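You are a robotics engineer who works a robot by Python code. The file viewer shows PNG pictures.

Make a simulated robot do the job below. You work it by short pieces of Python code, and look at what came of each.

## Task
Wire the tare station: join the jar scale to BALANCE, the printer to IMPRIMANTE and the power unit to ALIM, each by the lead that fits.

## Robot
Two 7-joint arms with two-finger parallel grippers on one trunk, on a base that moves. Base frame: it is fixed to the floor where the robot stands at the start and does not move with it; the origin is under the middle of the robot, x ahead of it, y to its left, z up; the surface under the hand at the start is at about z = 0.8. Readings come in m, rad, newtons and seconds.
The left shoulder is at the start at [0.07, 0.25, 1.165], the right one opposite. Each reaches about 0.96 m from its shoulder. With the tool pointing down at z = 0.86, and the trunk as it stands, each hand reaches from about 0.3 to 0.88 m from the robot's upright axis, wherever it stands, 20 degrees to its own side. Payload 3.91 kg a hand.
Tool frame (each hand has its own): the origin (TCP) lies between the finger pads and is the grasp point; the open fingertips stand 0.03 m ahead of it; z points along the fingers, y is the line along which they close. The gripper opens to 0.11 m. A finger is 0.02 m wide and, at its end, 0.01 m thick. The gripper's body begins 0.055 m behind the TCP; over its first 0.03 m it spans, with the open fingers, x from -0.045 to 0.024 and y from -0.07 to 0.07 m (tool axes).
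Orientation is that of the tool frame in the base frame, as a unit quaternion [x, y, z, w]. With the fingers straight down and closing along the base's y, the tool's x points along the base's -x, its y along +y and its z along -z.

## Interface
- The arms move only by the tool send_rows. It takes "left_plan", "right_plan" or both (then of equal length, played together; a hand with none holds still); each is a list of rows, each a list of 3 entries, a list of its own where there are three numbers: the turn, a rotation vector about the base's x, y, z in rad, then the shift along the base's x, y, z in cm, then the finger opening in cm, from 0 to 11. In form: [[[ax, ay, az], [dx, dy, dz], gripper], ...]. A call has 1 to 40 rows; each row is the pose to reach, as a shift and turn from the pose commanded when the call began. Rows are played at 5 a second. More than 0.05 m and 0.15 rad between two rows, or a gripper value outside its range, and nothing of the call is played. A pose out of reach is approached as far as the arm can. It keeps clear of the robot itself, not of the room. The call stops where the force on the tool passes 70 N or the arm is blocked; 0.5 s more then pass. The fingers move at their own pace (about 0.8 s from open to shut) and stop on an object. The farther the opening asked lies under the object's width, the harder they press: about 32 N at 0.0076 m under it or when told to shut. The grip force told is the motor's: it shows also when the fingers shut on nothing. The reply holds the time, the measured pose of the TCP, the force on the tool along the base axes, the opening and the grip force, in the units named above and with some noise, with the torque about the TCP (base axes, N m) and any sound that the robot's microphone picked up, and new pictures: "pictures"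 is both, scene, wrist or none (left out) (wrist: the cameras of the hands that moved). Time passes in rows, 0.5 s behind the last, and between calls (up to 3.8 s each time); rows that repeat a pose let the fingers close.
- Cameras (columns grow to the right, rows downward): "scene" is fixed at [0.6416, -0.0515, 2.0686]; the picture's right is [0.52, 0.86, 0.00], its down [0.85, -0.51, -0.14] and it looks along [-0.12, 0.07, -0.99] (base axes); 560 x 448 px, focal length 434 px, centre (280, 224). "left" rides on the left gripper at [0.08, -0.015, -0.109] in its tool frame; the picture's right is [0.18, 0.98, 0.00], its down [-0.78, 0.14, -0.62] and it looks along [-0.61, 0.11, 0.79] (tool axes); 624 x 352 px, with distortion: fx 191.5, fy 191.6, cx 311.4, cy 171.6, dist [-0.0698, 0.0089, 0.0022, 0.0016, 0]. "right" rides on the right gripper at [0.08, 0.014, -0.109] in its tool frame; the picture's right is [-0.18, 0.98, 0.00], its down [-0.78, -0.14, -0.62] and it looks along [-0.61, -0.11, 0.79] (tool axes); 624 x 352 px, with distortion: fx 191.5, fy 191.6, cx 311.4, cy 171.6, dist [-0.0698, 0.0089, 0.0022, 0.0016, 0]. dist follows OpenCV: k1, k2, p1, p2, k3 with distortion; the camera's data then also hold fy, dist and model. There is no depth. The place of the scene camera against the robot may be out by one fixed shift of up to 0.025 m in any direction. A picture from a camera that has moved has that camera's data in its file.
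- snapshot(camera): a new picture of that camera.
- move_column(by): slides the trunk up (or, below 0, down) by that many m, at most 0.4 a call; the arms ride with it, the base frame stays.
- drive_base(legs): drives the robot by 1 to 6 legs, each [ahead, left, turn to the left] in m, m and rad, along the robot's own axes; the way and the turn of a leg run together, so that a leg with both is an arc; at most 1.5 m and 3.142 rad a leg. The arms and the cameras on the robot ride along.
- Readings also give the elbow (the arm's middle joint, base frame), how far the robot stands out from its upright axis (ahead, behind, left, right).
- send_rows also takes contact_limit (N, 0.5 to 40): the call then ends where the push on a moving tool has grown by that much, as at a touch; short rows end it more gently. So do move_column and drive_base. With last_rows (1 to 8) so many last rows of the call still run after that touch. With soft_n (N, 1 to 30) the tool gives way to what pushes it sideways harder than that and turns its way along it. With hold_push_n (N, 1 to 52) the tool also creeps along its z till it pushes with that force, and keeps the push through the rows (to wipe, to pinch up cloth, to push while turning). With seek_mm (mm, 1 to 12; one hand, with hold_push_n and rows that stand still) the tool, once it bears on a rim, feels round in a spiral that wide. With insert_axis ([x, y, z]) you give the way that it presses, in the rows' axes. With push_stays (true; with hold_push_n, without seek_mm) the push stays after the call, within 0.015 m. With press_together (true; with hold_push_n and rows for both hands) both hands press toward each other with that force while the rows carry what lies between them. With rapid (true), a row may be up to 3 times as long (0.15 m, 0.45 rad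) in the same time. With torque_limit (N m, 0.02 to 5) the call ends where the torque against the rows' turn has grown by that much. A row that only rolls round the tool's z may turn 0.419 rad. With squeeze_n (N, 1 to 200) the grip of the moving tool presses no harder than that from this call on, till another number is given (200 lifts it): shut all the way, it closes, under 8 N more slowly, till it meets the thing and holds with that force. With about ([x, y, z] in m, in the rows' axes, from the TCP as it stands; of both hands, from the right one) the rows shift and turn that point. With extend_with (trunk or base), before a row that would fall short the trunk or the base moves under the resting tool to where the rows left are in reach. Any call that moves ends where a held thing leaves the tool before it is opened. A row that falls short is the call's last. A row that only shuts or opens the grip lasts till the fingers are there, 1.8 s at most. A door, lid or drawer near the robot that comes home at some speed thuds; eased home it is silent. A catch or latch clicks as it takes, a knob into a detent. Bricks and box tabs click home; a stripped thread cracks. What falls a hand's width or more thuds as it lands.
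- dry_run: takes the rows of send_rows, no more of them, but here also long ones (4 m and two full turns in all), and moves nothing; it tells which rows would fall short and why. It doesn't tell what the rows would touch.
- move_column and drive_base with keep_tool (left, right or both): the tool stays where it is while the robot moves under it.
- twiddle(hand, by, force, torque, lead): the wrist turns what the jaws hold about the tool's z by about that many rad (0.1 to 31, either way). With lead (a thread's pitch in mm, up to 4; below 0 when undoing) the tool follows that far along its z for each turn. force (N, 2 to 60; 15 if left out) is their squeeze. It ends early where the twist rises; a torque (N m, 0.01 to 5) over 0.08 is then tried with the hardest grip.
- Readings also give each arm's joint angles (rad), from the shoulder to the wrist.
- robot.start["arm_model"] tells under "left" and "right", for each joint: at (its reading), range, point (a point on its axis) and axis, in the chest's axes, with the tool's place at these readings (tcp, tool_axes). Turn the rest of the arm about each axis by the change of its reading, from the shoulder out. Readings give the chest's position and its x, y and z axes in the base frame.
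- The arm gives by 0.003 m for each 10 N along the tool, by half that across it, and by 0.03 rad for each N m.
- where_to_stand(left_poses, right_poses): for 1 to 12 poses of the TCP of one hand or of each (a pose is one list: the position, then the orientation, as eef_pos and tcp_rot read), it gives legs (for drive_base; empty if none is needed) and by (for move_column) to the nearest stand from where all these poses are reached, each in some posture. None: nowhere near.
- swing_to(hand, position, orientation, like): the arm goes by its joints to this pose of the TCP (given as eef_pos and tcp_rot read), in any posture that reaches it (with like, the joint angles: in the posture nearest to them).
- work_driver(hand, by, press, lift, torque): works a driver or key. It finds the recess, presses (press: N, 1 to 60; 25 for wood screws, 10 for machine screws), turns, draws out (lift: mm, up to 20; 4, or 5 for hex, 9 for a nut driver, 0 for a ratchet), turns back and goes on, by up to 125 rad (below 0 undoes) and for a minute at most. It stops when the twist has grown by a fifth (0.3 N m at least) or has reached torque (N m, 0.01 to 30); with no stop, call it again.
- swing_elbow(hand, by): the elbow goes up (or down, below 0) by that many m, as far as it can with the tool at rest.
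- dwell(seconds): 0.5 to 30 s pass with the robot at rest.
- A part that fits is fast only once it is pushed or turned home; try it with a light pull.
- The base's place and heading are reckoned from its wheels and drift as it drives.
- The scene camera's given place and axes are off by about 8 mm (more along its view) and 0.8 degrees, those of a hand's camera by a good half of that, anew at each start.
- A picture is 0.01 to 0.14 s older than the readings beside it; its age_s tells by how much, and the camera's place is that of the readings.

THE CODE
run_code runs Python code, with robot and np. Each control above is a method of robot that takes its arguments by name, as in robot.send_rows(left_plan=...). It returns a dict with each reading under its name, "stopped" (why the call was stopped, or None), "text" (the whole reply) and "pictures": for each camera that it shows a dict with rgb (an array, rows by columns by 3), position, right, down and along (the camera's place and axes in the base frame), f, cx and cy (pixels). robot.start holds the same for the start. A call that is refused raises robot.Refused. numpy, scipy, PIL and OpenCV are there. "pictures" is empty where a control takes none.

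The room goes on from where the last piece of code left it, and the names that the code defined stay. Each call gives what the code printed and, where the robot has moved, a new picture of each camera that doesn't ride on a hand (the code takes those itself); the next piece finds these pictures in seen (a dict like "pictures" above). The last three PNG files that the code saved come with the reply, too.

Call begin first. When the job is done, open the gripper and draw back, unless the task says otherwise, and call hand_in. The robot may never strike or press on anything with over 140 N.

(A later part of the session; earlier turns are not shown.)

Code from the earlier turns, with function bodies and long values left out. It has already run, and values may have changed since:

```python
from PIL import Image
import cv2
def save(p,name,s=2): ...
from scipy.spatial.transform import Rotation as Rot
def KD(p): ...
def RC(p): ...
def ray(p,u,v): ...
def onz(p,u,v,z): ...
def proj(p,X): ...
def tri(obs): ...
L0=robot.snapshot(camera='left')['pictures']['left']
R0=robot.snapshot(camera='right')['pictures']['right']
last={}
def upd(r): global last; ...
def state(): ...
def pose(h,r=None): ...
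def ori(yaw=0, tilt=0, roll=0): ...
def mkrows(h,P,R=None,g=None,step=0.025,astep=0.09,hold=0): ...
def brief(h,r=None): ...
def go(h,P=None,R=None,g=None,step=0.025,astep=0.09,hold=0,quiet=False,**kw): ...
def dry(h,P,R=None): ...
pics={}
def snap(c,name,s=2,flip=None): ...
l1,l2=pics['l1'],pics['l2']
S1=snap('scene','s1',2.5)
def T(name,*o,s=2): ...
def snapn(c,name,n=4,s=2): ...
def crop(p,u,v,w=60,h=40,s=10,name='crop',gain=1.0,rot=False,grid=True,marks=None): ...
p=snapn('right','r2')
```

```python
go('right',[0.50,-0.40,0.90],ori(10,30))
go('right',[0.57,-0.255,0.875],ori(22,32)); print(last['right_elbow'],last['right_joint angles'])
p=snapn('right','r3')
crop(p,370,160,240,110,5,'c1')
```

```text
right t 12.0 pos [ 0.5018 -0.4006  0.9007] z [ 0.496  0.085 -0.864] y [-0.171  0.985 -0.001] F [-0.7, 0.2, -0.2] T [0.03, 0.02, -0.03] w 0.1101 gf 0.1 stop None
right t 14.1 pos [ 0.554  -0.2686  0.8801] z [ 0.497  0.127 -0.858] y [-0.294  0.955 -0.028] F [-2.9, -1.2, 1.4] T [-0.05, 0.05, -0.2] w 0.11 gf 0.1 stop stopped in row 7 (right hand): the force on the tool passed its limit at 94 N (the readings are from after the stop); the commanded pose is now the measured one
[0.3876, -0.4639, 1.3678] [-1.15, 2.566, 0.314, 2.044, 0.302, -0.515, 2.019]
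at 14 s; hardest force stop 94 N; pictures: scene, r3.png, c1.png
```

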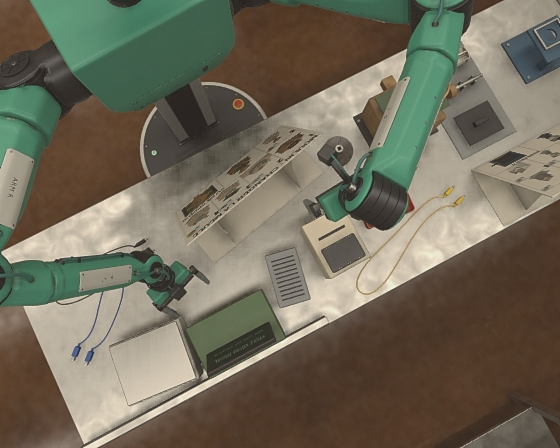

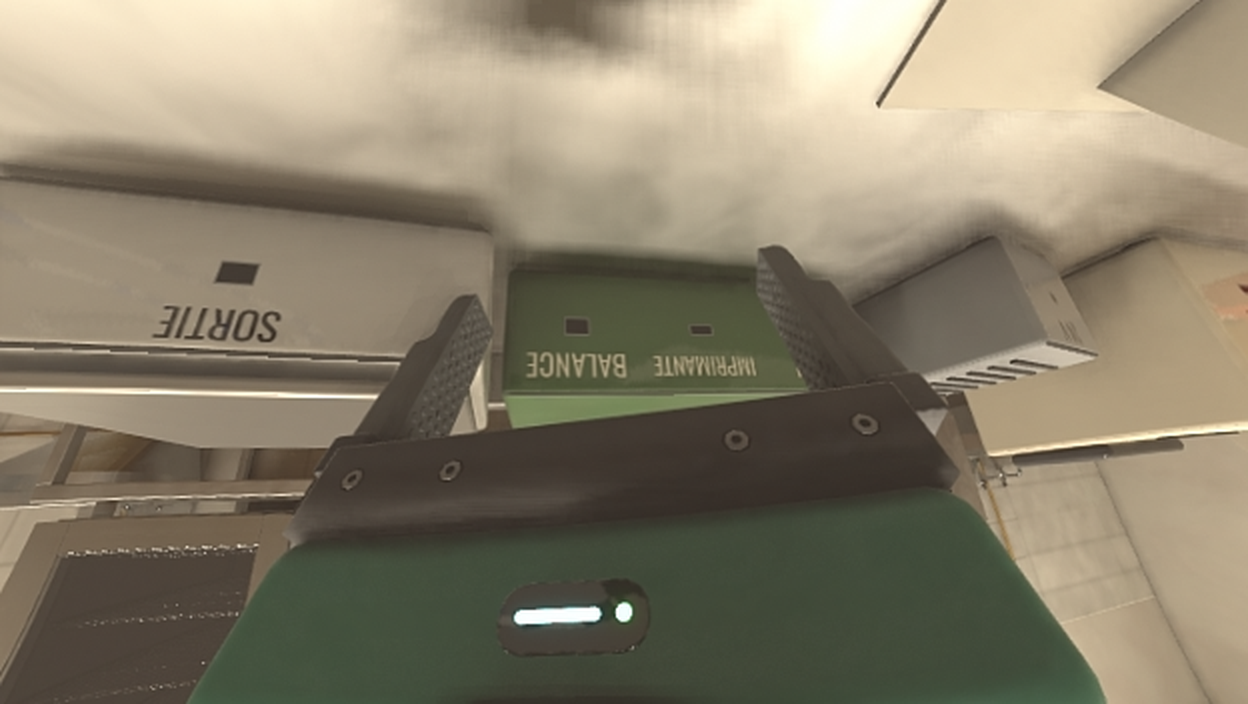

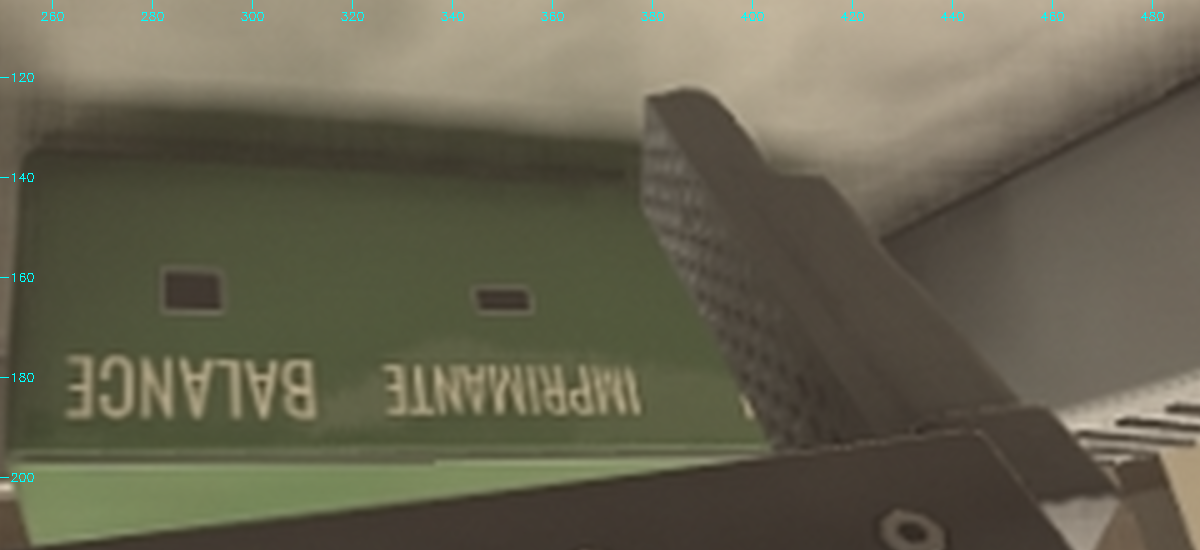

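```python
S2=snapn('scene','s2',s=0)
a=crop(S1,230,270,320,300,3,None,grid=False); b=crop(S2,230,270,320,300,3,None,grid=False)
Image.fromarray(a).save('a.png');Image.fromarray(b).save('b.png')
d=np.clip(np.abs(a.astype(int)-b.astype(int))*4,0,255).astype(np.uint8); Image.fromarray(d).save('d.png')
print(last['text'])
```

```text
time_s: 14.1
left_eef_pos: [0.5596, 0.1512, 1.2508]
left_tcp_rot: [-0.004, 0.985, 0.0, -0.173]
left_wrist_force: [-0.6, 0.4, -0.2]
left_wrist_torque: [0.01, -0.01, -0.03]
left_width: 0.11
left_gripper_force: 0.1
left_joint angles: [1.995, 0.546, -1.717, 1.515, -0.923, 1.859, -2.119]
left_elbow: [0.3888, 0.4417, 1.3898]
right_eef_pos: [0.554, -0.2686, 0.8801]
right_tcp_rot: [-0.147, 0.953, 0.026, 0.265]
right_wrist_force: [-2.9, -1.2, 1.4]
right_wrist_torque: [-0.05, 0.05, -0.2]
right_width: 0.11
right_gripper_force: 0.1
right_joint angles: [-1.15, 2.566, 0.314, 2.044, 0.302, -0.515, 2.019]
right_elbow: [0.3876, -0.4639, 1.3678]
right hand out of reach, approached as far as the arm can: row 7 (row 7: joint 1, 2 at its end (1 is at the shoulder); short by 0.009 m and 0.017 rad)
right joints allow a turn about the tool's z of: [1.047, -4.887]
trunk travel left (down, up): [-0.682, 0.258]
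robot x, y, heading: [-0.0022, 0.0017, -0.001]
stands out: [0.688, 0.29, 0.518, 0.545]
chest position: [0.0052, 0.0001, 1.2456]
chest axes: [[1.0, 0.0013, -0.0039], [-0.0013, 1.0, -0.0001], [0.0039, 0.0001, 1.0]]
stops so far: 1, the hardest at 94 N
stopped in row 7 (right hand): the force on the tool passed its limit at 94 N (the readings are from after the stop); the commanded pose is now the measured one
at 14 s; pictures: a.png, b.png, d.png
```

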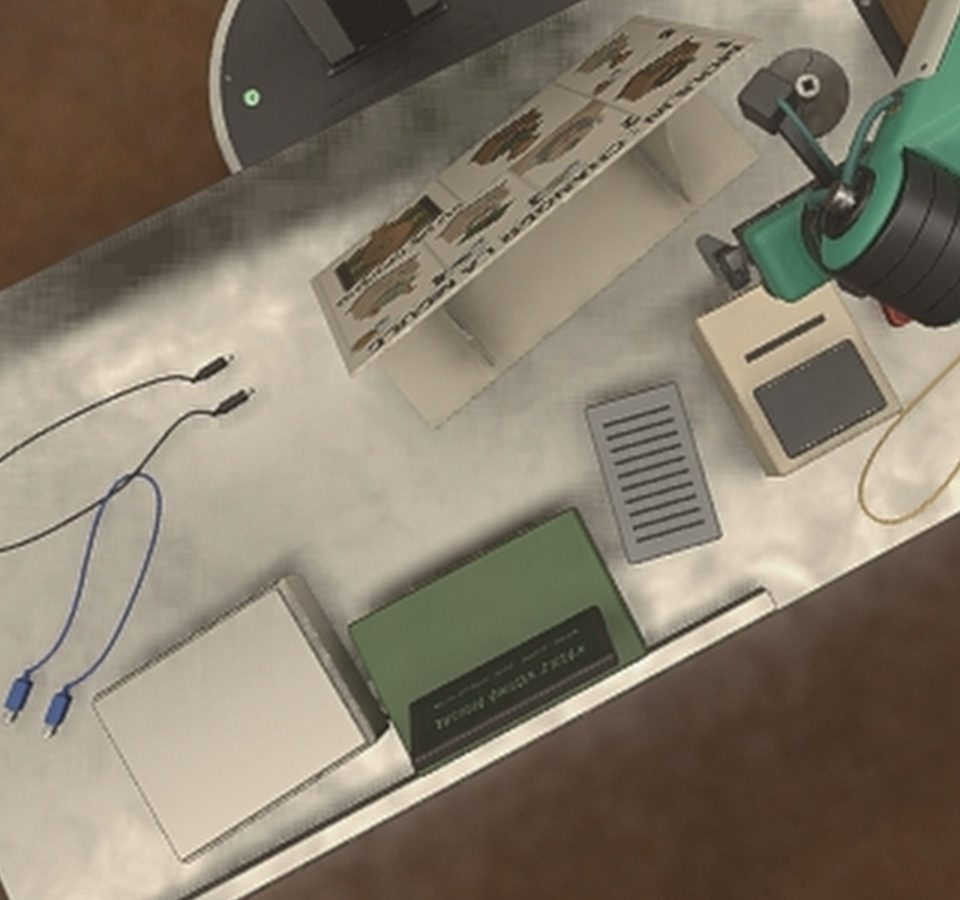

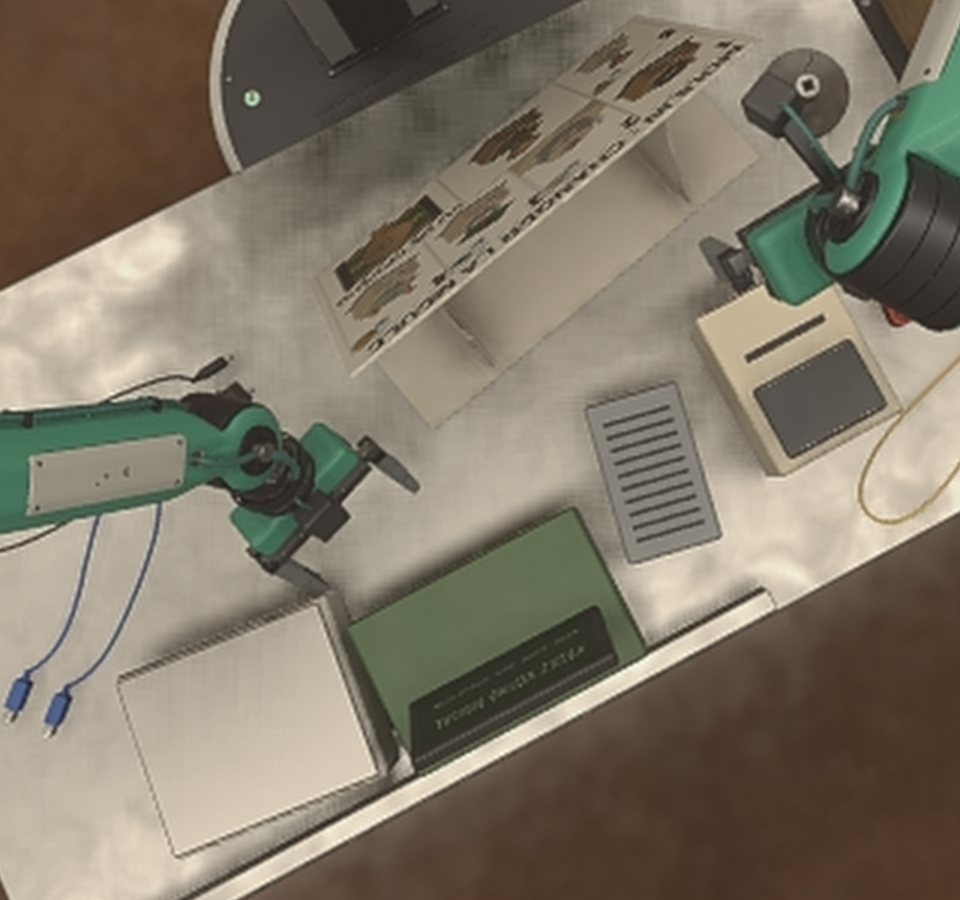

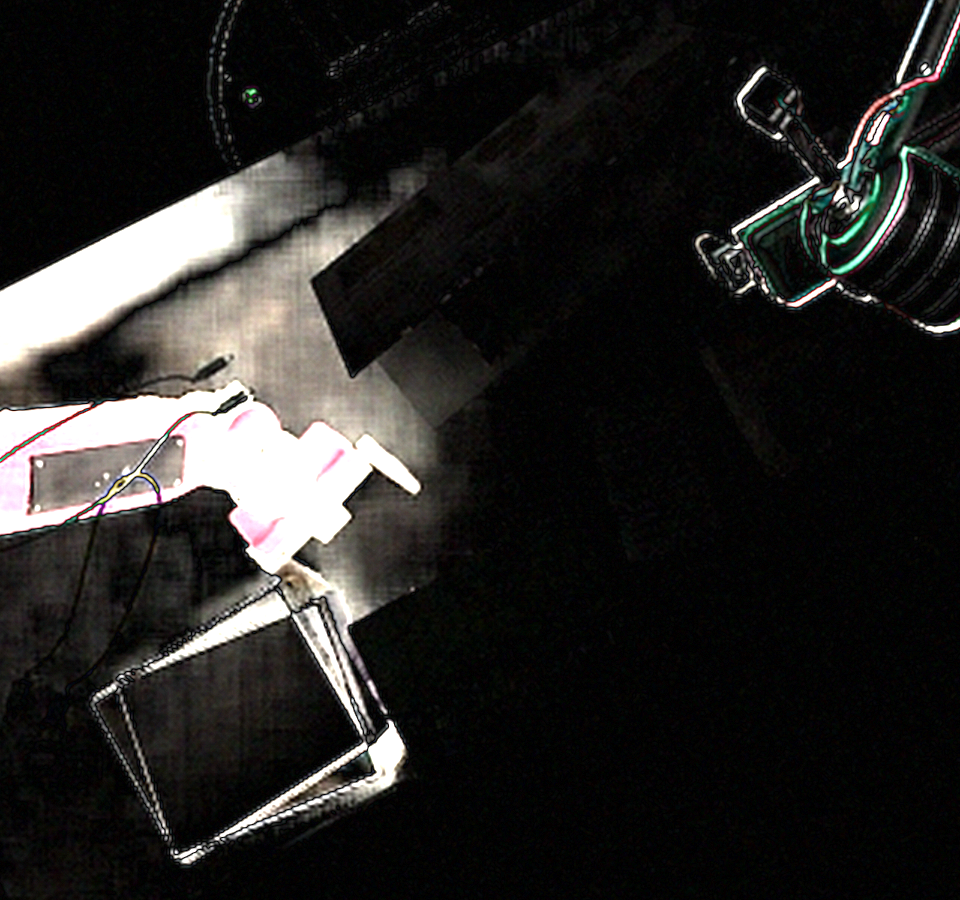

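```python
p0,R0_=pose('right')
go('right',p0+[-0.02,0,0.005],step=0.01,contact_limit=8)
go('right',p0+[-0.02,-0.02,0.06],step=0.015,contact_limit=8)
print(last['right_elbow'],last['right_joint angles'])
p=snapn('right','r4')
S3=snapn('scene','s3',s=0)
crop(S3,170,280,160,130,7,'a')
crop(S1,350,160,160,160,6,'b')
```

```text
right t 16.1 pos [ 0.5339 -0.2716  0.8826] z [ 0.497  0.142 -0.856] y [-0.306  0.952 -0.02 ] F [0.0, 0.7, -1.2] T [0.03, 0.01, 0.0] w 0.1101 gf 0.1 stop None
right t 19.0 pos [ 0.5329 -0.2869  0.941 ] z [ 0.497  0.139 -0.856] y [-0.304  0.952 -0.021] F [0.6, 0.0, 0.7] T [-0.01, -0.01, 0.01] w 0.1101 gf 0.1 stop None
[0.3296, -0.5088, 1.4028] [-0.965, 2.419, 0.295, 2.171, 0.511, -0.501, 1.728]
at 19 s; pictures: scene, r4.png, a.png, b.png
```

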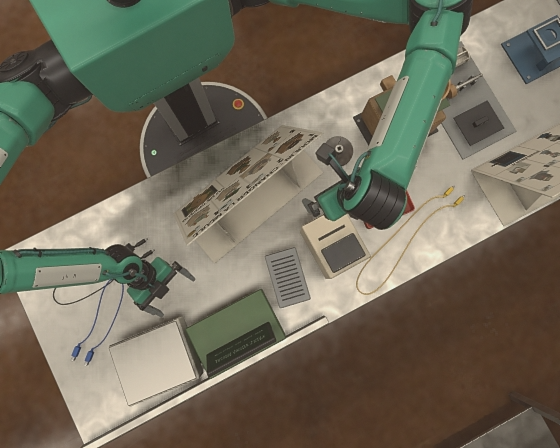

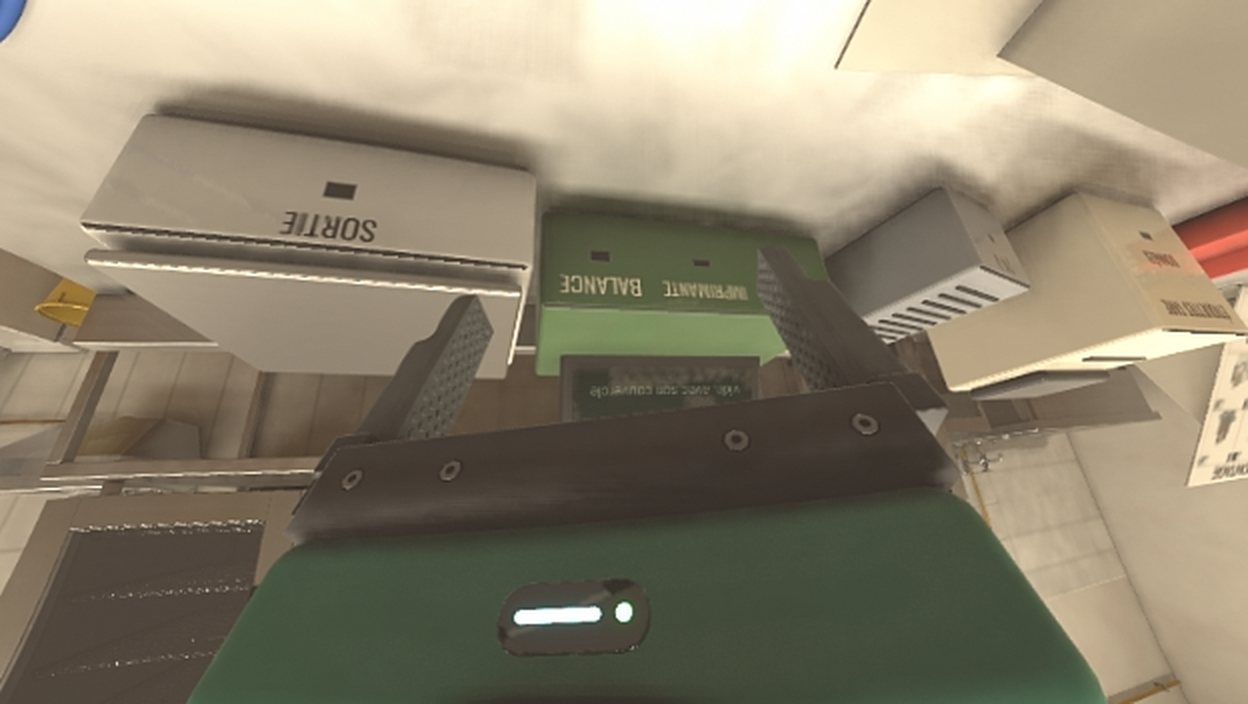

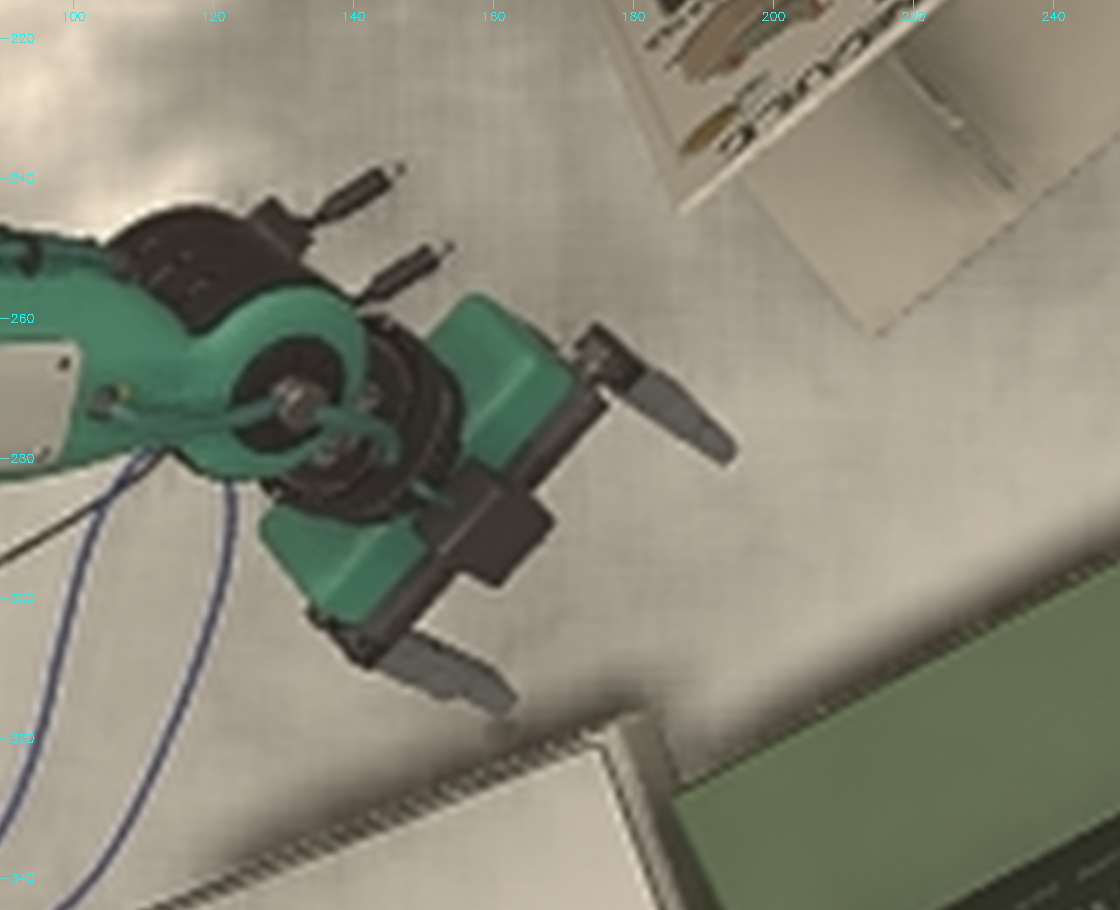

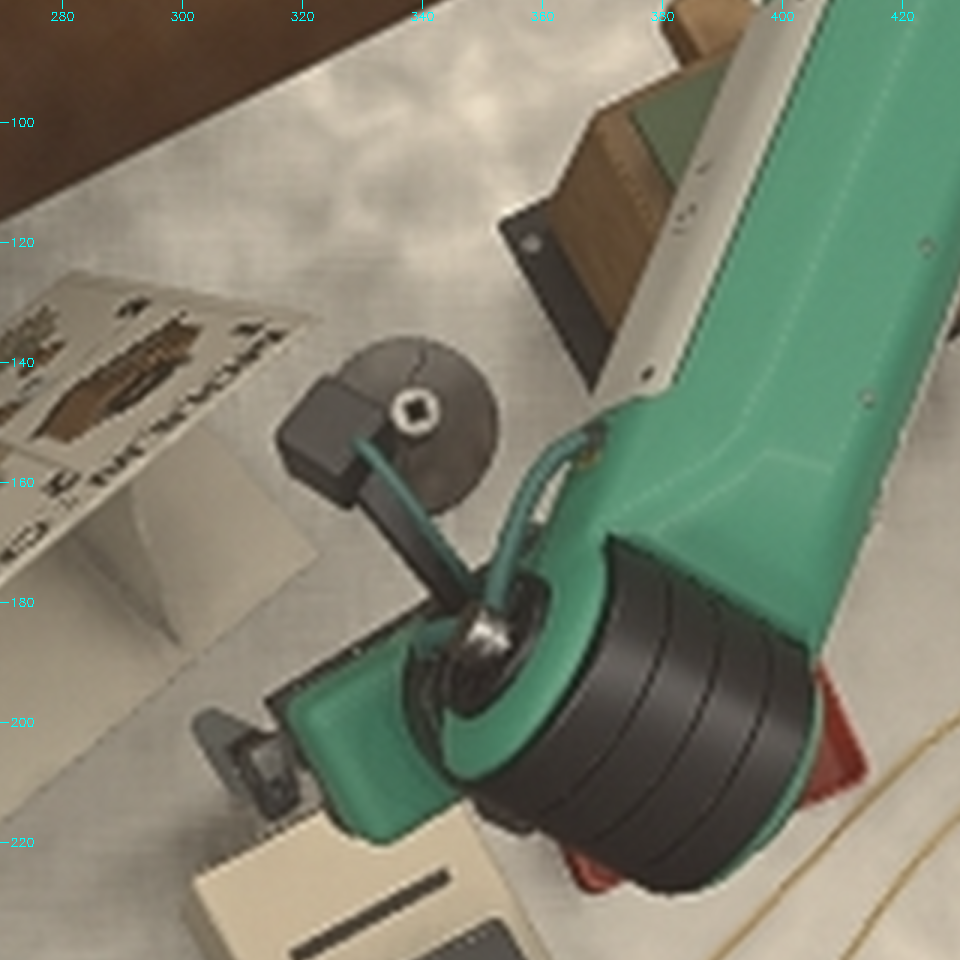

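```python
P=[];Q=[];F=[];C=[]
for i in range(6):
    r=upd(robot.dwell(seconds=0.5)); P.append(r['right_eef_pos']);Q.append(r['right_tcp_rot']);F.append(r['right_wrist_force'])
    q=robot.snapshot(camera='right')['pictures']['right']; C.append(np.r_[q['position'],q['along']])
print(np.array(P),np.array(Q),np.array(F),np.array(C),sep='\n')
r1,r2,r3,r4=[pics[k] for k in ['r1','r2','r3','r4']]
T('BAL',(r2,906,324),(r3,577,326),(r4,600,256))
T('IMP',(r1,884,278),(r2,1017,312),(r3,701,329),(r4,701,263))
T('ALIM',(r1,974,269),(r2,1122,299))
T('scale old sock',(r1,564,255),(r2,630,328),(R0,667,342))
T('scale sock',(r3,237,272),(r4,340,190))
T('scale botR',(r3,492,233),(r4,536,172))
T('psu sock',(r3,1053,298),(r4,992,238))
T('psu bot',(r1,1119,155),(r3,997,238),(r4,942,188))
T('psu top',(r1,1208,205),(r3,1046,343),(r4,979,267))
T('psu top2',(r3,1097,354),(r4,1029,287))
T('prn sock',(r3,1244,287),(r4,1146,236))
T('prn bot',(r3,1157,238),(r4,1078,193))
T('term botL',(r1,988,239),(r2,1142,246))
T('term topL',(r1,1046,305),(r2,1201,350))
T('term botR',(r3,510,270),(r4,543,212))
T('term topR',(r3,503,393),(r4,537,305))
T('base R',(r1,976,85),(r3,878,105),(r4,836,67))
T('gusset',(r1,1138,23),(r3,1098,87),(r4,998,56))
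```

```text
[[ 0.5332 -0.2867  0.9413]
 [ 0.5332 -0.2866  0.9413]
 [ 0.5332 -0.2866  0.9413]
 [ 0.5332 -0.2867  0.9413]
 [ 0.5332 -0.2867  0.9413]
 [ 0.5332 -0.2867  0.9413]]
[[-0.151  0.951  0.031  0.266]
 [-0.152  0.951  0.031  0.266]
 [-0.152  0.952  0.031  0.265]
 [-0.152  0.952  0.031  0.265]
 [-0.152  0.952  0.031  0.265]
 [-0.152  0.952  0.031  0.265]]
[[ 0.4  0.1 -1.1]
 [-0.5 -1.  -0.2]
 [ 0.5  0.1  0.5]
 [ 0.  -0.2 -0.2]
 [-0.3  0.   0.1]
 [ 0.4  0.7 -0.7]]
[[ 0.4092 -0.3104  0.9942  0.9168  0.1711 -0.3609]
 [ 0.4092 -0.3103  0.9942  0.9168  0.1712 -0.3608]
 [ 0.4092 -0.3103  0.9941  0.9168  0.1712 -0.3609]
 [ 0.4092 -0.3104  0.9941  0.9168  0.1712 -0.3609]
 [ 0.4092 -0.3104  0.9941  0.9168  0.1712 -0.3609]
 [ 0.4092 -0.3104  0.9941  0.9168  0.1712 -0.3609]]
BAL [ 0.6272 -0.2802  0.8425] [[np.float64(-0.7), np.float64(0.8)], [np.float64(-0.3), np.float64(-0.1)], [np.float64(0.8), np.float64(-0.6)]]
IMP [ 0.6342 -0.2047  0.8424] [[np.float64(-0.8), np.float64(-0.9)], [np.float64(-1.0), np.float64(0.4)], [np.float64(0.2), np.float64(0.7)], [np.float64(1.0), np.float64(0.2)]]
ALIM [ 0.6426 -0.1247  0.841 ] [[np.float64(0.1), np.float64(-0.1)], [np.float64(-0.3), np.float64(0.1)]]
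scale old sock [ 0.563  -0.4461  0.8408] [[np.float64(0.2), np.float64(-0.1)], [np.float64(-0.8), np.float64(0.1)], [np.float64(0.2), np.float64(0.0)]]
scale sock [ 0.5782 -0.4246  0.8385] [[np.float64(-0.5), np.float64(-0.4)], [np.float64(0.3), np.float64(0.4)]]
scale botR [ 0.5908 -0.3228  0.8081] [[np.float64(-0.4), np.float64(-0.3)], [np.float64(0.3), np.float64(0.3)]]
psu sock [0.5827 0.009  0.8418] [[np.float64(-0.1), np.float64(0.0)], [np.float64(0.1), np.float64(-0.0)]]
psu bot [ 0.576  -0.0274  0.8052] [[np.float64(-0.9), np.float64(-0.4)], [np.float64(-0.7), np.float64(0.2)], [np.float64(1.0), np.float64(0.4)]]
psu top [ 0.5725 -0.0348  0.8759] [[np.float64(-1.1), np.float64(0.3)], [np.float64(-0.2), np.float64(0.2)], [np.float64(0.9), np.float64(-0.2)]]
psu top2 [0.5954 0.0476 0.8747] [[np.float64(-0.7), np.float64(0.2)], [np.float64(0.5), np.float64(-0.3)]]
prn sock [0.5658 0.1663 0.8375] [[np.float64(-0.9), np.float64(0.4)], [np.float64(0.5), np.float64(-0.3)]]
prn bot [0.5615 0.0988 0.8049] [[np.float64(-0.4), np.float64(0.2)], [np.float64(0.3), np.float64(-0.2)]]
term botL [ 0.648  -0.0864  0.8035] [[np.float64(0.1), np.float64(-0.1)], [np.float64(-0.2), np.float64(0.1)]]
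term topL [ 0.6507 -0.0851  0.8801] [[np.float64(0.8), np.float64(-0.6)], [np.float64(-1.7), np.float64(0.4)]]
term botR [ 0.6354 -0.3199  0.8012] [[np.float64(-0.4), np.float64(-0.3)], [np.float64(0.3), np.float64(0.2)]]
term topR [ 0.6386 -0.3218  0.8763] [[np.float64(-1.5), np.float64(-0.6)], [np.float64(1.2), np.float64(0.6)]]
base R [ 0.509  -0.1707  0.8045] [[np.float64(-1.5), np.float64(-0.8)], [np.float64(0.9), np.float64(0.8)], [np.float64(0.5), np.float64(1.1)]]
gusset [ 0.4894 -0.0816  0.7996] [[np.float64(-0.9), np.float64(-0.5)], [np.float64(-0.6), np.float64(0.5)], [np.float64(0.7), np.float64(0.6)]]
at 22 s; pictures: scene
```

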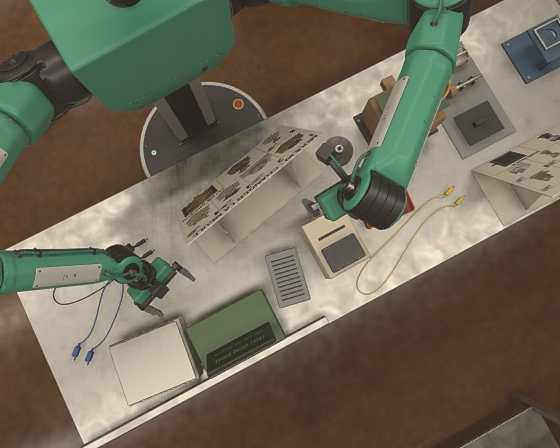

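```python
def T(name,*o,s=2):
    X,e=tri([(p,(u+0.5)/s-0.5,(v+0.5)/s-0.5) for p,u,v in o]); print(name,X,[x.tolist() for x in e]); return X
def Rz(d): return Rot.from_euler('z',d,degrees=True)
def facebox(a,b,depth,z0,z1):
    a=np.array(a);b=np.array(b);w=np.linalg.norm(b-a);t=(b-a)/w;n=np.array([t[1],-t[0]])
    c=(a+b)/2+n*depth/2
    return (np.r_[c,(z0+z1)/2],np.array([depth/2,w/2,(z1-z0)/2]),Rz(np.degrees(np.arctan2(n[1],n[0]))).as_matrix())
env={}
env['table']=(np.array([0.53,0.3,0.75]),np.array([0.305,1.05,0.05]),np.eye(3))
env['scale']=facebox([0.560,-0.523],[0.593,-0.323],0.18,0.8,0.886)
env['term']=facebox([0.633,-0.321],[0.647,-0.084],0.15,0.8,0.876)
env['disp']=facebox([0.705,-0.30],[0.715,-0.11],0.07,0.87,1.0)
env['psu']=facebox([0.572,-0.035],[0.595,0.052],0.15,0.8,0.876)
env['prn']=facebox([0.560,0.095],[0.565,0.219],0.165,0.8,0.927)
env['tray']=facebox([0.515,0.275],[0.53,0.425],0.15,0.8,0.83)
env['burr']=facebox([0.37,0.28],[0.37,0.37],0.09,0.8,0.85)
env['mill']=facebox([0.29,0.41],[0.29,0.62],0.22,0.8,0.96)
env['funnel']=facebox([0.355,0.49],[0.355,0.625],0.13,0.9,1.065)
env['sign2']=facebox([0.63,0.60],[0.63,1.05],0.2,0.8,1.08)
env['rail']=facebox([0.79,-0.75],[0.80,0.06],0.02,0.8,0.87)
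sA=np.array([0.471,-0.176,1.067]);sB=np.array([0.404,0.241,1.067])
st=(sB-sA)/np.linalg.norm(sB-sA); sn=np.array([st[1],-st[0],0])
sBot=sA-sn*0.150; sBot[2]=0.803
su=(sA-sBot);sl=np.linalg.norm(su);su/=sl
env['sign']=((sBot+sB)/2,np.array([0.003,np.linalg.norm(sB-sA)/2,sl/2]),np.array([np.cross(st,su),st,su]).T)
env['signbase']=facebox((sBot)[:2],(sBot+sB-sA)[:2],0.188,0.8,0.805)
gus=[]
for g in ([0.488,-0.083,0.805],[0.447,0.167,0.805]):
    g=np.array(g); o=sBot+st*((g-sBot)@st); gus.append((g,o+su*sl*0.70,o))
def corners(b):
    c,h,R=b
    return np.array([c+R@(h*np.array([i,j,k])) for i in(-1,1) for j in(-1,1) for k in(-1,1)])
def overlay(p,name,s=2,extra=[]):
    im=np.array(Image.fromarray(np.clip(p['rgb'],0,255).astype(np.uint8)).resize((int(p['rgb'].shape[1]*s),int(p['rgb'].shape[0]*s)),Image.LANCZOS))
    segs=list(extra)
    for k,b in env.items():
        C=corners(b)
        segs+=[(C[i],C[j]) for i in range(8) for j in range(i+1,8) if bin(i^j).count('1')==1]
    for g in gus: segs+=[(g[0],g[1]),(g[0],g[2])]
    for a,b in segs:
        X=np.linspace(a,b,30); c=(X-p['position'])@RC(p); ok=(c[:,2]>0.02)&(np.hypot(c[:,0],c[:,1])<2.3*c[:,2])
        if ok.sum()<2: continue
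        uv=(proj(p,X[ok])+0.5)*s-0.5
        cv2.polylines(im,[np.round(uv).astype(np.int32)],False,(255,0,0),1,cv2.LINE_AA)
    Image.fromarray(im).save(name+'.png')
overlay(l2,'a');overlay(r4,'b');overlay(l1,'c')
```

```text
at 22 s; pictures: a.png, b.png, c.png
```

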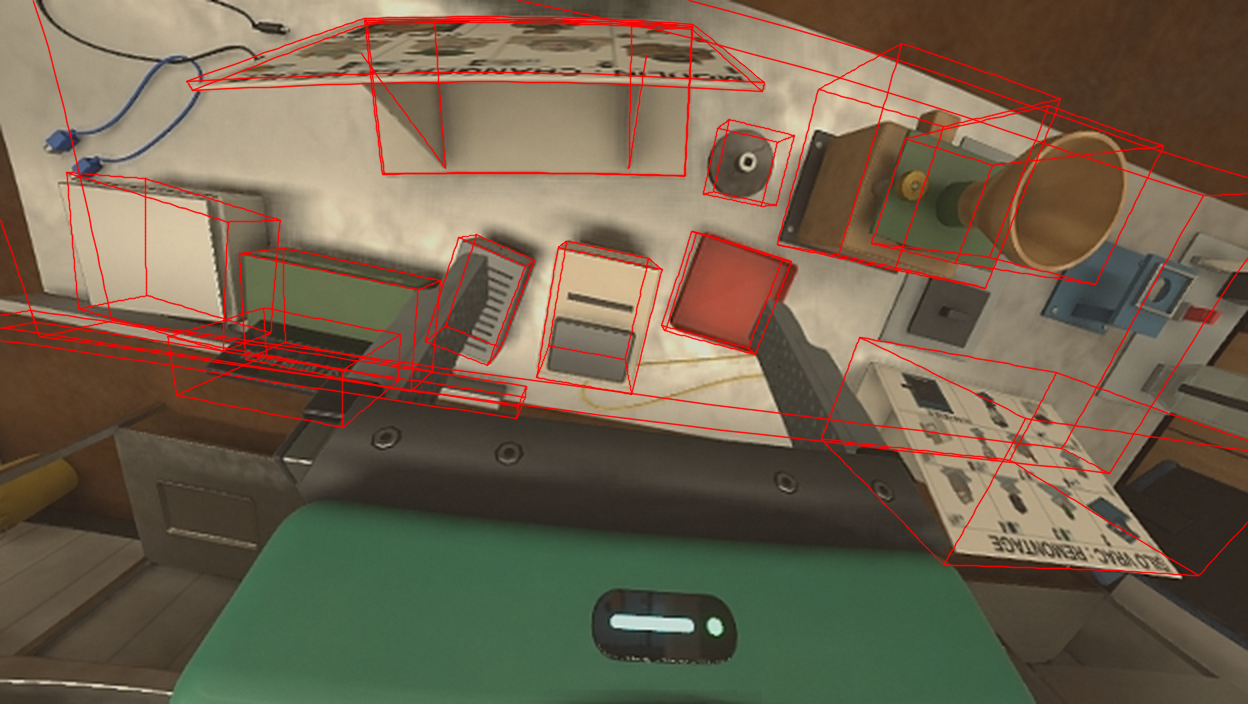

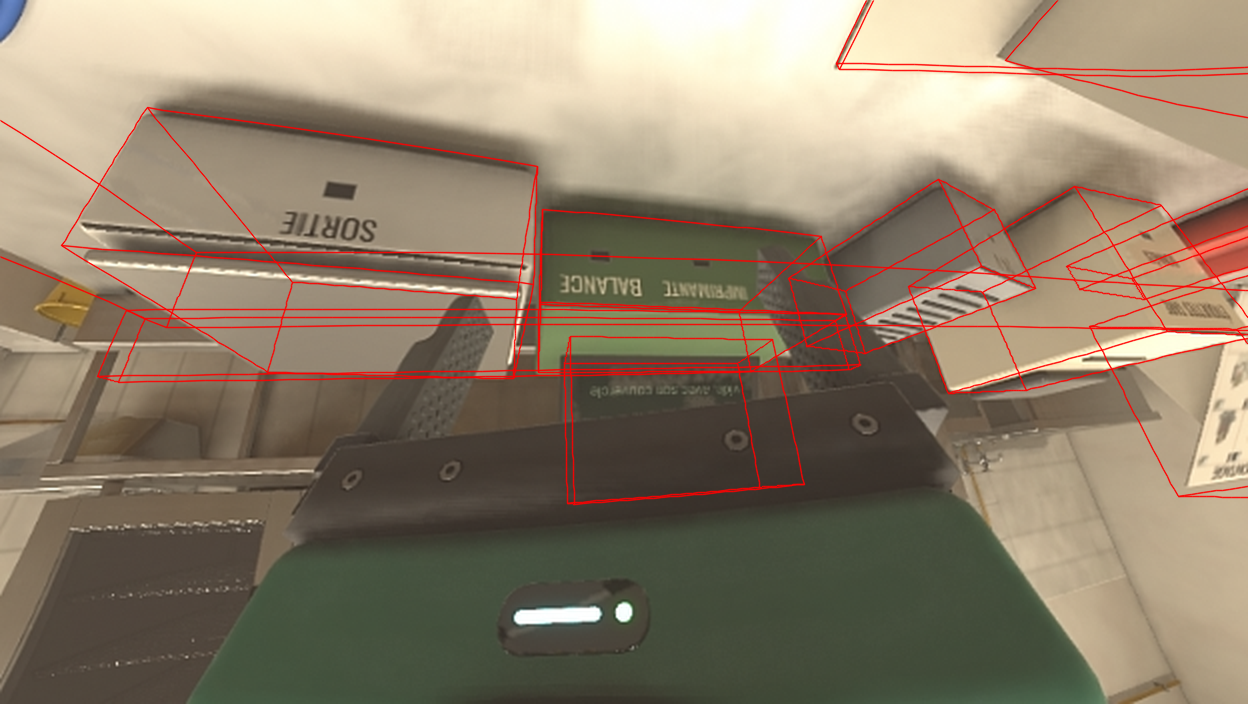

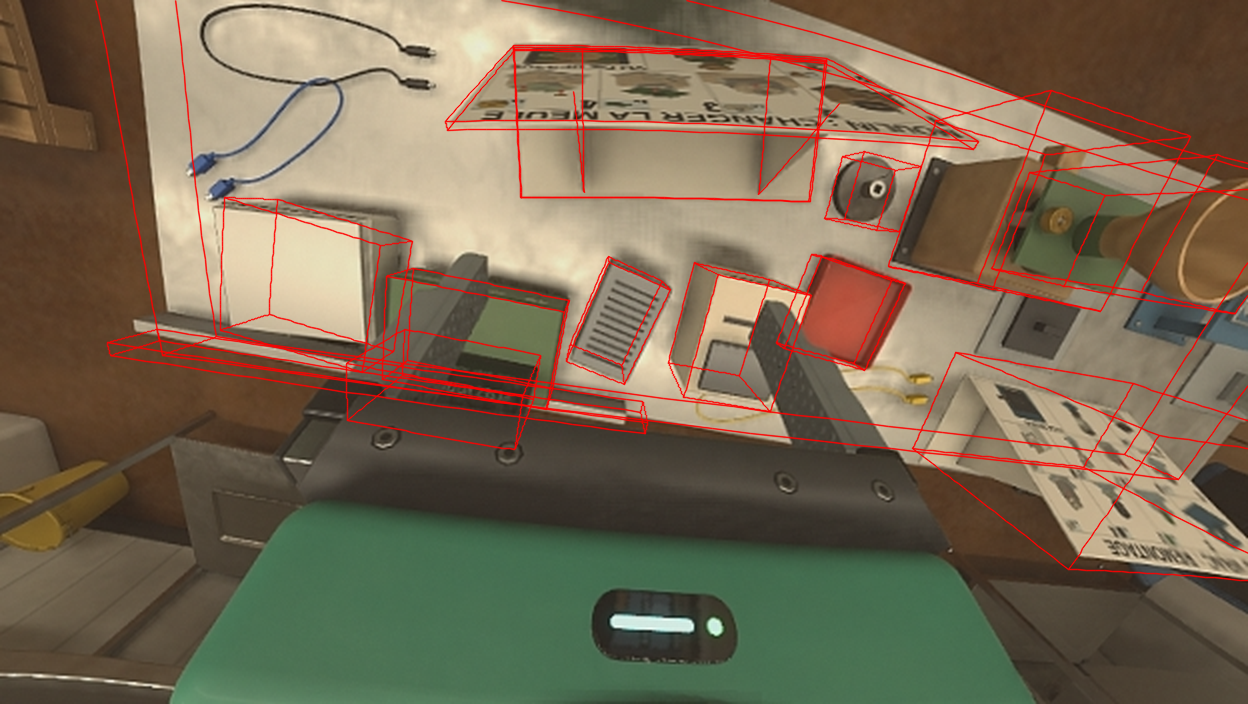

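```python
gus=[(g,o+su*sl*0.8,o) for g,_,o in gus]
AM=robot.start['arm_model']
def fk(h,q,r=None):
    r=r or last; m=AM[h]
    Rc=np.array(r['chest axes']).T; pc=np.array(r['chest position'])
    R=np.eye(3);t=np.zeros(3);pts=[];axs=[]
    for i in range(7):
        a=np.array(m['axis'][i]);a/=np.linalg.norm(a);p=np.array(m['point'][i])
        pts.append(R@p+t);axs.append(R@a)
        Ri=Rot.from_rotvec(a*(q[i]-m['at'][i])).as_matrix()
        t=R@(p-Ri@p)+t;R=R@Ri
    tcp=R@np.array(m['tcp'])+t;Rt=R@np.array(m['tool_axes']).T
    return pc+Rc@tcp,Rc@Rt,np.array(pts)@Rc.T+pc,np.array(axs)@Rc.T
def ik(h,q,P,R,r=None,it=30):
    q=np.array(q,float);rg=np.array(AM[h]['range'])
    for _ in range(it):
        p,Rt,pts,axs=fk(h,q,r)
        e=np.r_[P-p,0.3*(R*Rot.from_matrix(Rt).inv()).as_rotvec()]
        if np.linalg.norm(e)<3e-4: break
        J=np.vstack([np.cross(axs,p-pts).T,0.3*axs.T])
        for k in range(3):
            dq=J.T@np.linalg.solve(J@J.T+1e-4*np.eye(6),e)
            bad=((q>=rg[:,1]-1e-3)&(dq>0))|((q<=rg[:,0]+1e-3)&(dq<0))
            if not bad.any(): break
            J[:,bad]=0
        q=np.clip(q+dq*min(1,0.3/max(1e-9,np.abs(dq).max())),rg[:,0],rg[:,1])
    return q,np.linalg.norm(e)
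def boxpts(lo,hi,d=0.008):
    ax=[np.linspace(l,h_,max(2,int(np.ceil((h_-l)/d))+1)) for l,h_ in zip(lo,hi)]
    G=np.stack(np.meshgrid(*ax,indexing='ij'),-1)
    m=np.ones(G.shape[:3],bool);m[1:-1,1:-1,1:-1]=False
    return G[m]
def toolpts(h,w):
    s=1 if h=='right' else -1
    f=np.vstack([boxpts([-0.01,w/2,-0.005],[0.01,w/2+0.011,0.03],0.006),boxpts([-0.012,w/2,-0.055],[0.012,w/2+0.018,-0.005])])
    return {'finger':np.vstack([f,f*[1,-1,1]]),
      'body':np.vstack([boxpts([-0.024,-0.072,-0.125],[0.024,0.072,-0.055]),boxpts([-0.045,-0.022,-0.095],[-0.02,0.022,-0.055]),boxpts([-0.034,-0.034,-0.16],[0.034,0.034,-0.12])]),
      'cam':np.vstack([boxpts([0.066,s*0.0145-0.018,-0.14],[0.108,s*0.0145+0.018,-0.1]),boxpts([0.03,s*0.012-0.01,-0.14],[0.07,s*0.012+0.01,-0.12])])}
guspts=np.vstack([[o+(g-o)*a+(t-o)*b for a in np.linspace(0,1,30) for b in np.linspace(0,1,35) if a+b<=1.001 and (a+b>0.85 or (int(a*29)%3==0 and int(b*34)%3==0))] for g,t,o in gus])
from scipy.spatial import cKDTree
gtree=cKDTree(guspts)
def sdf(X,b):
    c,hh,R=b; q=np.abs((X-c)@R)-hh
    return np.linalg.norm(np.maximum(q,0),axis=1)+np.minimum(q.max(1),0)
def robotparts(h,P,R,w,q,r=None):
    parts={k:(P+R.apply(v),0.0) for k,v in toolpts(h,w).items()}
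    _,_,pts,axs=fk(h,q,r)
    W=P+R.apply([0,0,-0.19]); a=axs[5]; u=np.cross(a,R.apply([0,0,1.]));u/=np.linalg.norm(u);v=np.cross(a,u)
    parts['wrist']=(np.array([W+a*t+0.038*(u*np.cos(x)+v*np.sin(x)) for t in np.linspace(-0.048,0.048,7) for x in np.linspace(0,2*np.pi,20,endpoint=False)]),0.0)
    d=(pts[4]-W);d/=np.linalg.norm(d)
    parts['fore']=(np.vstack([np.linspace(W+d*0.03,pts[4],12),np.linspace(pts[4],pts[3],6)]),0.048)
    parts['upper']=(np.linspace(pts[3],pts[1],16),0.062)
    return parts
def clear(h,P,R,w,q,r=None):
    out={}
    for k,(X,rad) in robotparts(h,P,R,w,q,r).items():
        for n,b in env.items(): out[(k,n)]=sdf(X,b).min()-rad
        out[(k,'gusset')]=gtree.query(X)[0].min()-rad-0.002
    return out
def check(h,P=None,R=None,g=None,n=None,show=4):
    p0,r0=pose(h); P=p0 if P is None else np.array(P,float); R=r0 if R is None else R
    rv=(R*r0.inv()).as_rotvec(); q=np.array(last[h+'_joint angles'])
    n=n or int(max(1,np.ceil(np.linalg.norm(P-p0)/0.012),np.ceil(np.linalg.norm(rv)/0.06)))
    ws={round(last[h+'_width'],3)}
    if g is not None and g/100>last[h+'_width']: ws.add(g/100)
    best={};emax=0
    for k in range(1,n+1):
        Pk=p0+(P-p0)*k/n;Rk=Rot.from_rotvec(rv*k/n)*r0
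        q,e=ik(h,q,Pk,Rk);emax=max(emax,e)
        for w in ws:
            for key,d in clear(h,Pk,Rk,w,q).items():
                if d<best.get(key,(9,))[0]: best[key]=(d,k/n)
    s=sorted(best.items(),key=lambda x:x[1][0])
    if show: print('  clr',[(k[0]+'-'+k[1],round(float(v[0])*1000),round(v[1],1)) for k,v in s[:show]],'ikerr %.3f'%emax,'q',q.round(2))
    return s,emax
def mv(h,P=None,R=None,g=None,margin=0.012,allow=(),show=3,**kw):
    s,e=check(h,P,R,g,show=show)
    bad=[(k,v) for k,v in s if v[0]<margin and k[0]+'-'+k[1] not in allow]
    if bad: raise Exception('clearance %s'%bad)
    r=go(h,P,R,g,**kw)
    if 'out of reach' in r['text']: print([l for l in r['text'].split('\n') if 'out of reach' in l])
    if r['stopped'] and not kw.get('contact_limit'): raise Exception('stopped')
    return r
print(fk('right',last['right_joint angles'])[0],last['right_eef_pos'],fk('right',last['right_joint angles'])[2][3],last['right_elbow'])
check('right')
mv('right',[0.50,-0.40,0.97],ori(10,10))
check('right',[0.37,-0.36,0.90],ori(60,0))
dry('right',[0.37,-0.36,0.90],ori(60,0))
```

```text
[ 0.5318 -0.2851  0.9425] [0.5332, -0.2867, 0.9413] [ 0.3323 -0.5075  1.4015] [0.3314, -0.512, 1.4012]
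  clr [('finger-scale', 37, 1.0), ('body-sign', 51, 1.0), ('finger-sign', 63, 1.0), ('finger-term', 76, 1.0)] ikerr 0.000 q [-0.96  2.42  0.29  2.16  0.52 -0.49  1.72]
  clr [('finger-scale', 40, 0.1), ('body-sign', 60, 0.1), ('finger-sign', 68, 0.1)] ikerr 0.000 q [-0.71  2.46 -0.01  2.05  1.84 -0.4   0.55]
right t 24.0 pos [ 0.5006 -0.4019  0.9704] z [ 0.173  0.037 -0.984] y [-0.175  0.985  0.007] F [-0.7, -1.0, 0.0] T [-0.03, 0.0, 0.01] w 0.1101 gf 0.0 stop None
  clr [('finger-table', 70, 1.0), ('finger-scale', 71, 0.1), ('finger-sign', 124, 0.7), ('body-sign', 125, 1.0)] ikerr 0.000 q [-0.88  2.49 -0.03  2.29  1.22 -0.4   0.35]
every row is in reach
at 24 s; pictures: scene
```

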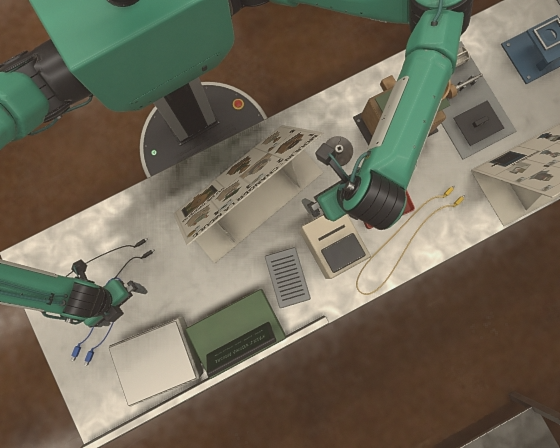

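```python
mv('right',[0.375,-0.315,0.845],ori(0,0))
p=snapn('right','r5',s=0)
u,v=proj(p,[0.366,-0.315,0.806])[0]
crop(p,u,v,130,100,8,'a')
mv('right',[0.46,-0.50,0.92],ori(0,0))
mv('right',[0.50,-0.645,0.85],ori(35,5))
p=snapn('right','r6',s=2)
u,v=proj(p,[0.54,-0.615,0.806])[0]
crop(p,u,v,130,100,8,'b')
```

```text
clr [('finger-table', 15, 1.0), ('finger-sign', 48, 1.0), ('body-sign', 51, 1.0)] ikerr 0.000 q [-1.15  2.46  0.21  2.23  1.04 -0.54  1.61]
right t 26.1 pos [ 0.3738 -0.3118  0.8455] z [ 0.    -0.002 -1.   ] y [-0.006  1.    -0.002] F [0.5, 0.0, 0.5] T [0.0, 0.01, 0.03] w 0.1101 gf 0.0 stop None
  clr [('finger-table', 19, 0.1), ('finger-sign', 55, 0.1), ('body-sign', 58, 0.1)] ikerr 0.000 q [-0.76  2.22 -0.04  1.89  1.9  -0.62  0.4 ]
right t 28.4 pos [ 0.4605 -0.5018  0.9209] z [-0.002 -0.002 -1.   ] y [ 0.004  1.    -0.002] F [-0.1, 0.5, -0.2] T [-0.03, 0.01, -0.05] w 0.1101 gf 0.1 stop None
  clr [('finger-table', 19, 1.0), ('body-scale', 73, 0.6), ('finger-scale', 85, 0.6)] ikerr 0.000 q [-1.15  1.94  0.34  1.39  2.05 -0.73 -0.73]
right t 31.1 pos [ 0.5006 -0.6442  0.8487] z [ 0.074  0.052 -0.996] y [-0.571  0.821  0.001] F [0.8, -0.4, 0.0] T [-0.03, 0.04, 0.0] w 0.1101 gf 0.0 stop None
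at 31 s; pictures: scene, a.png, r6.png, b.png
```

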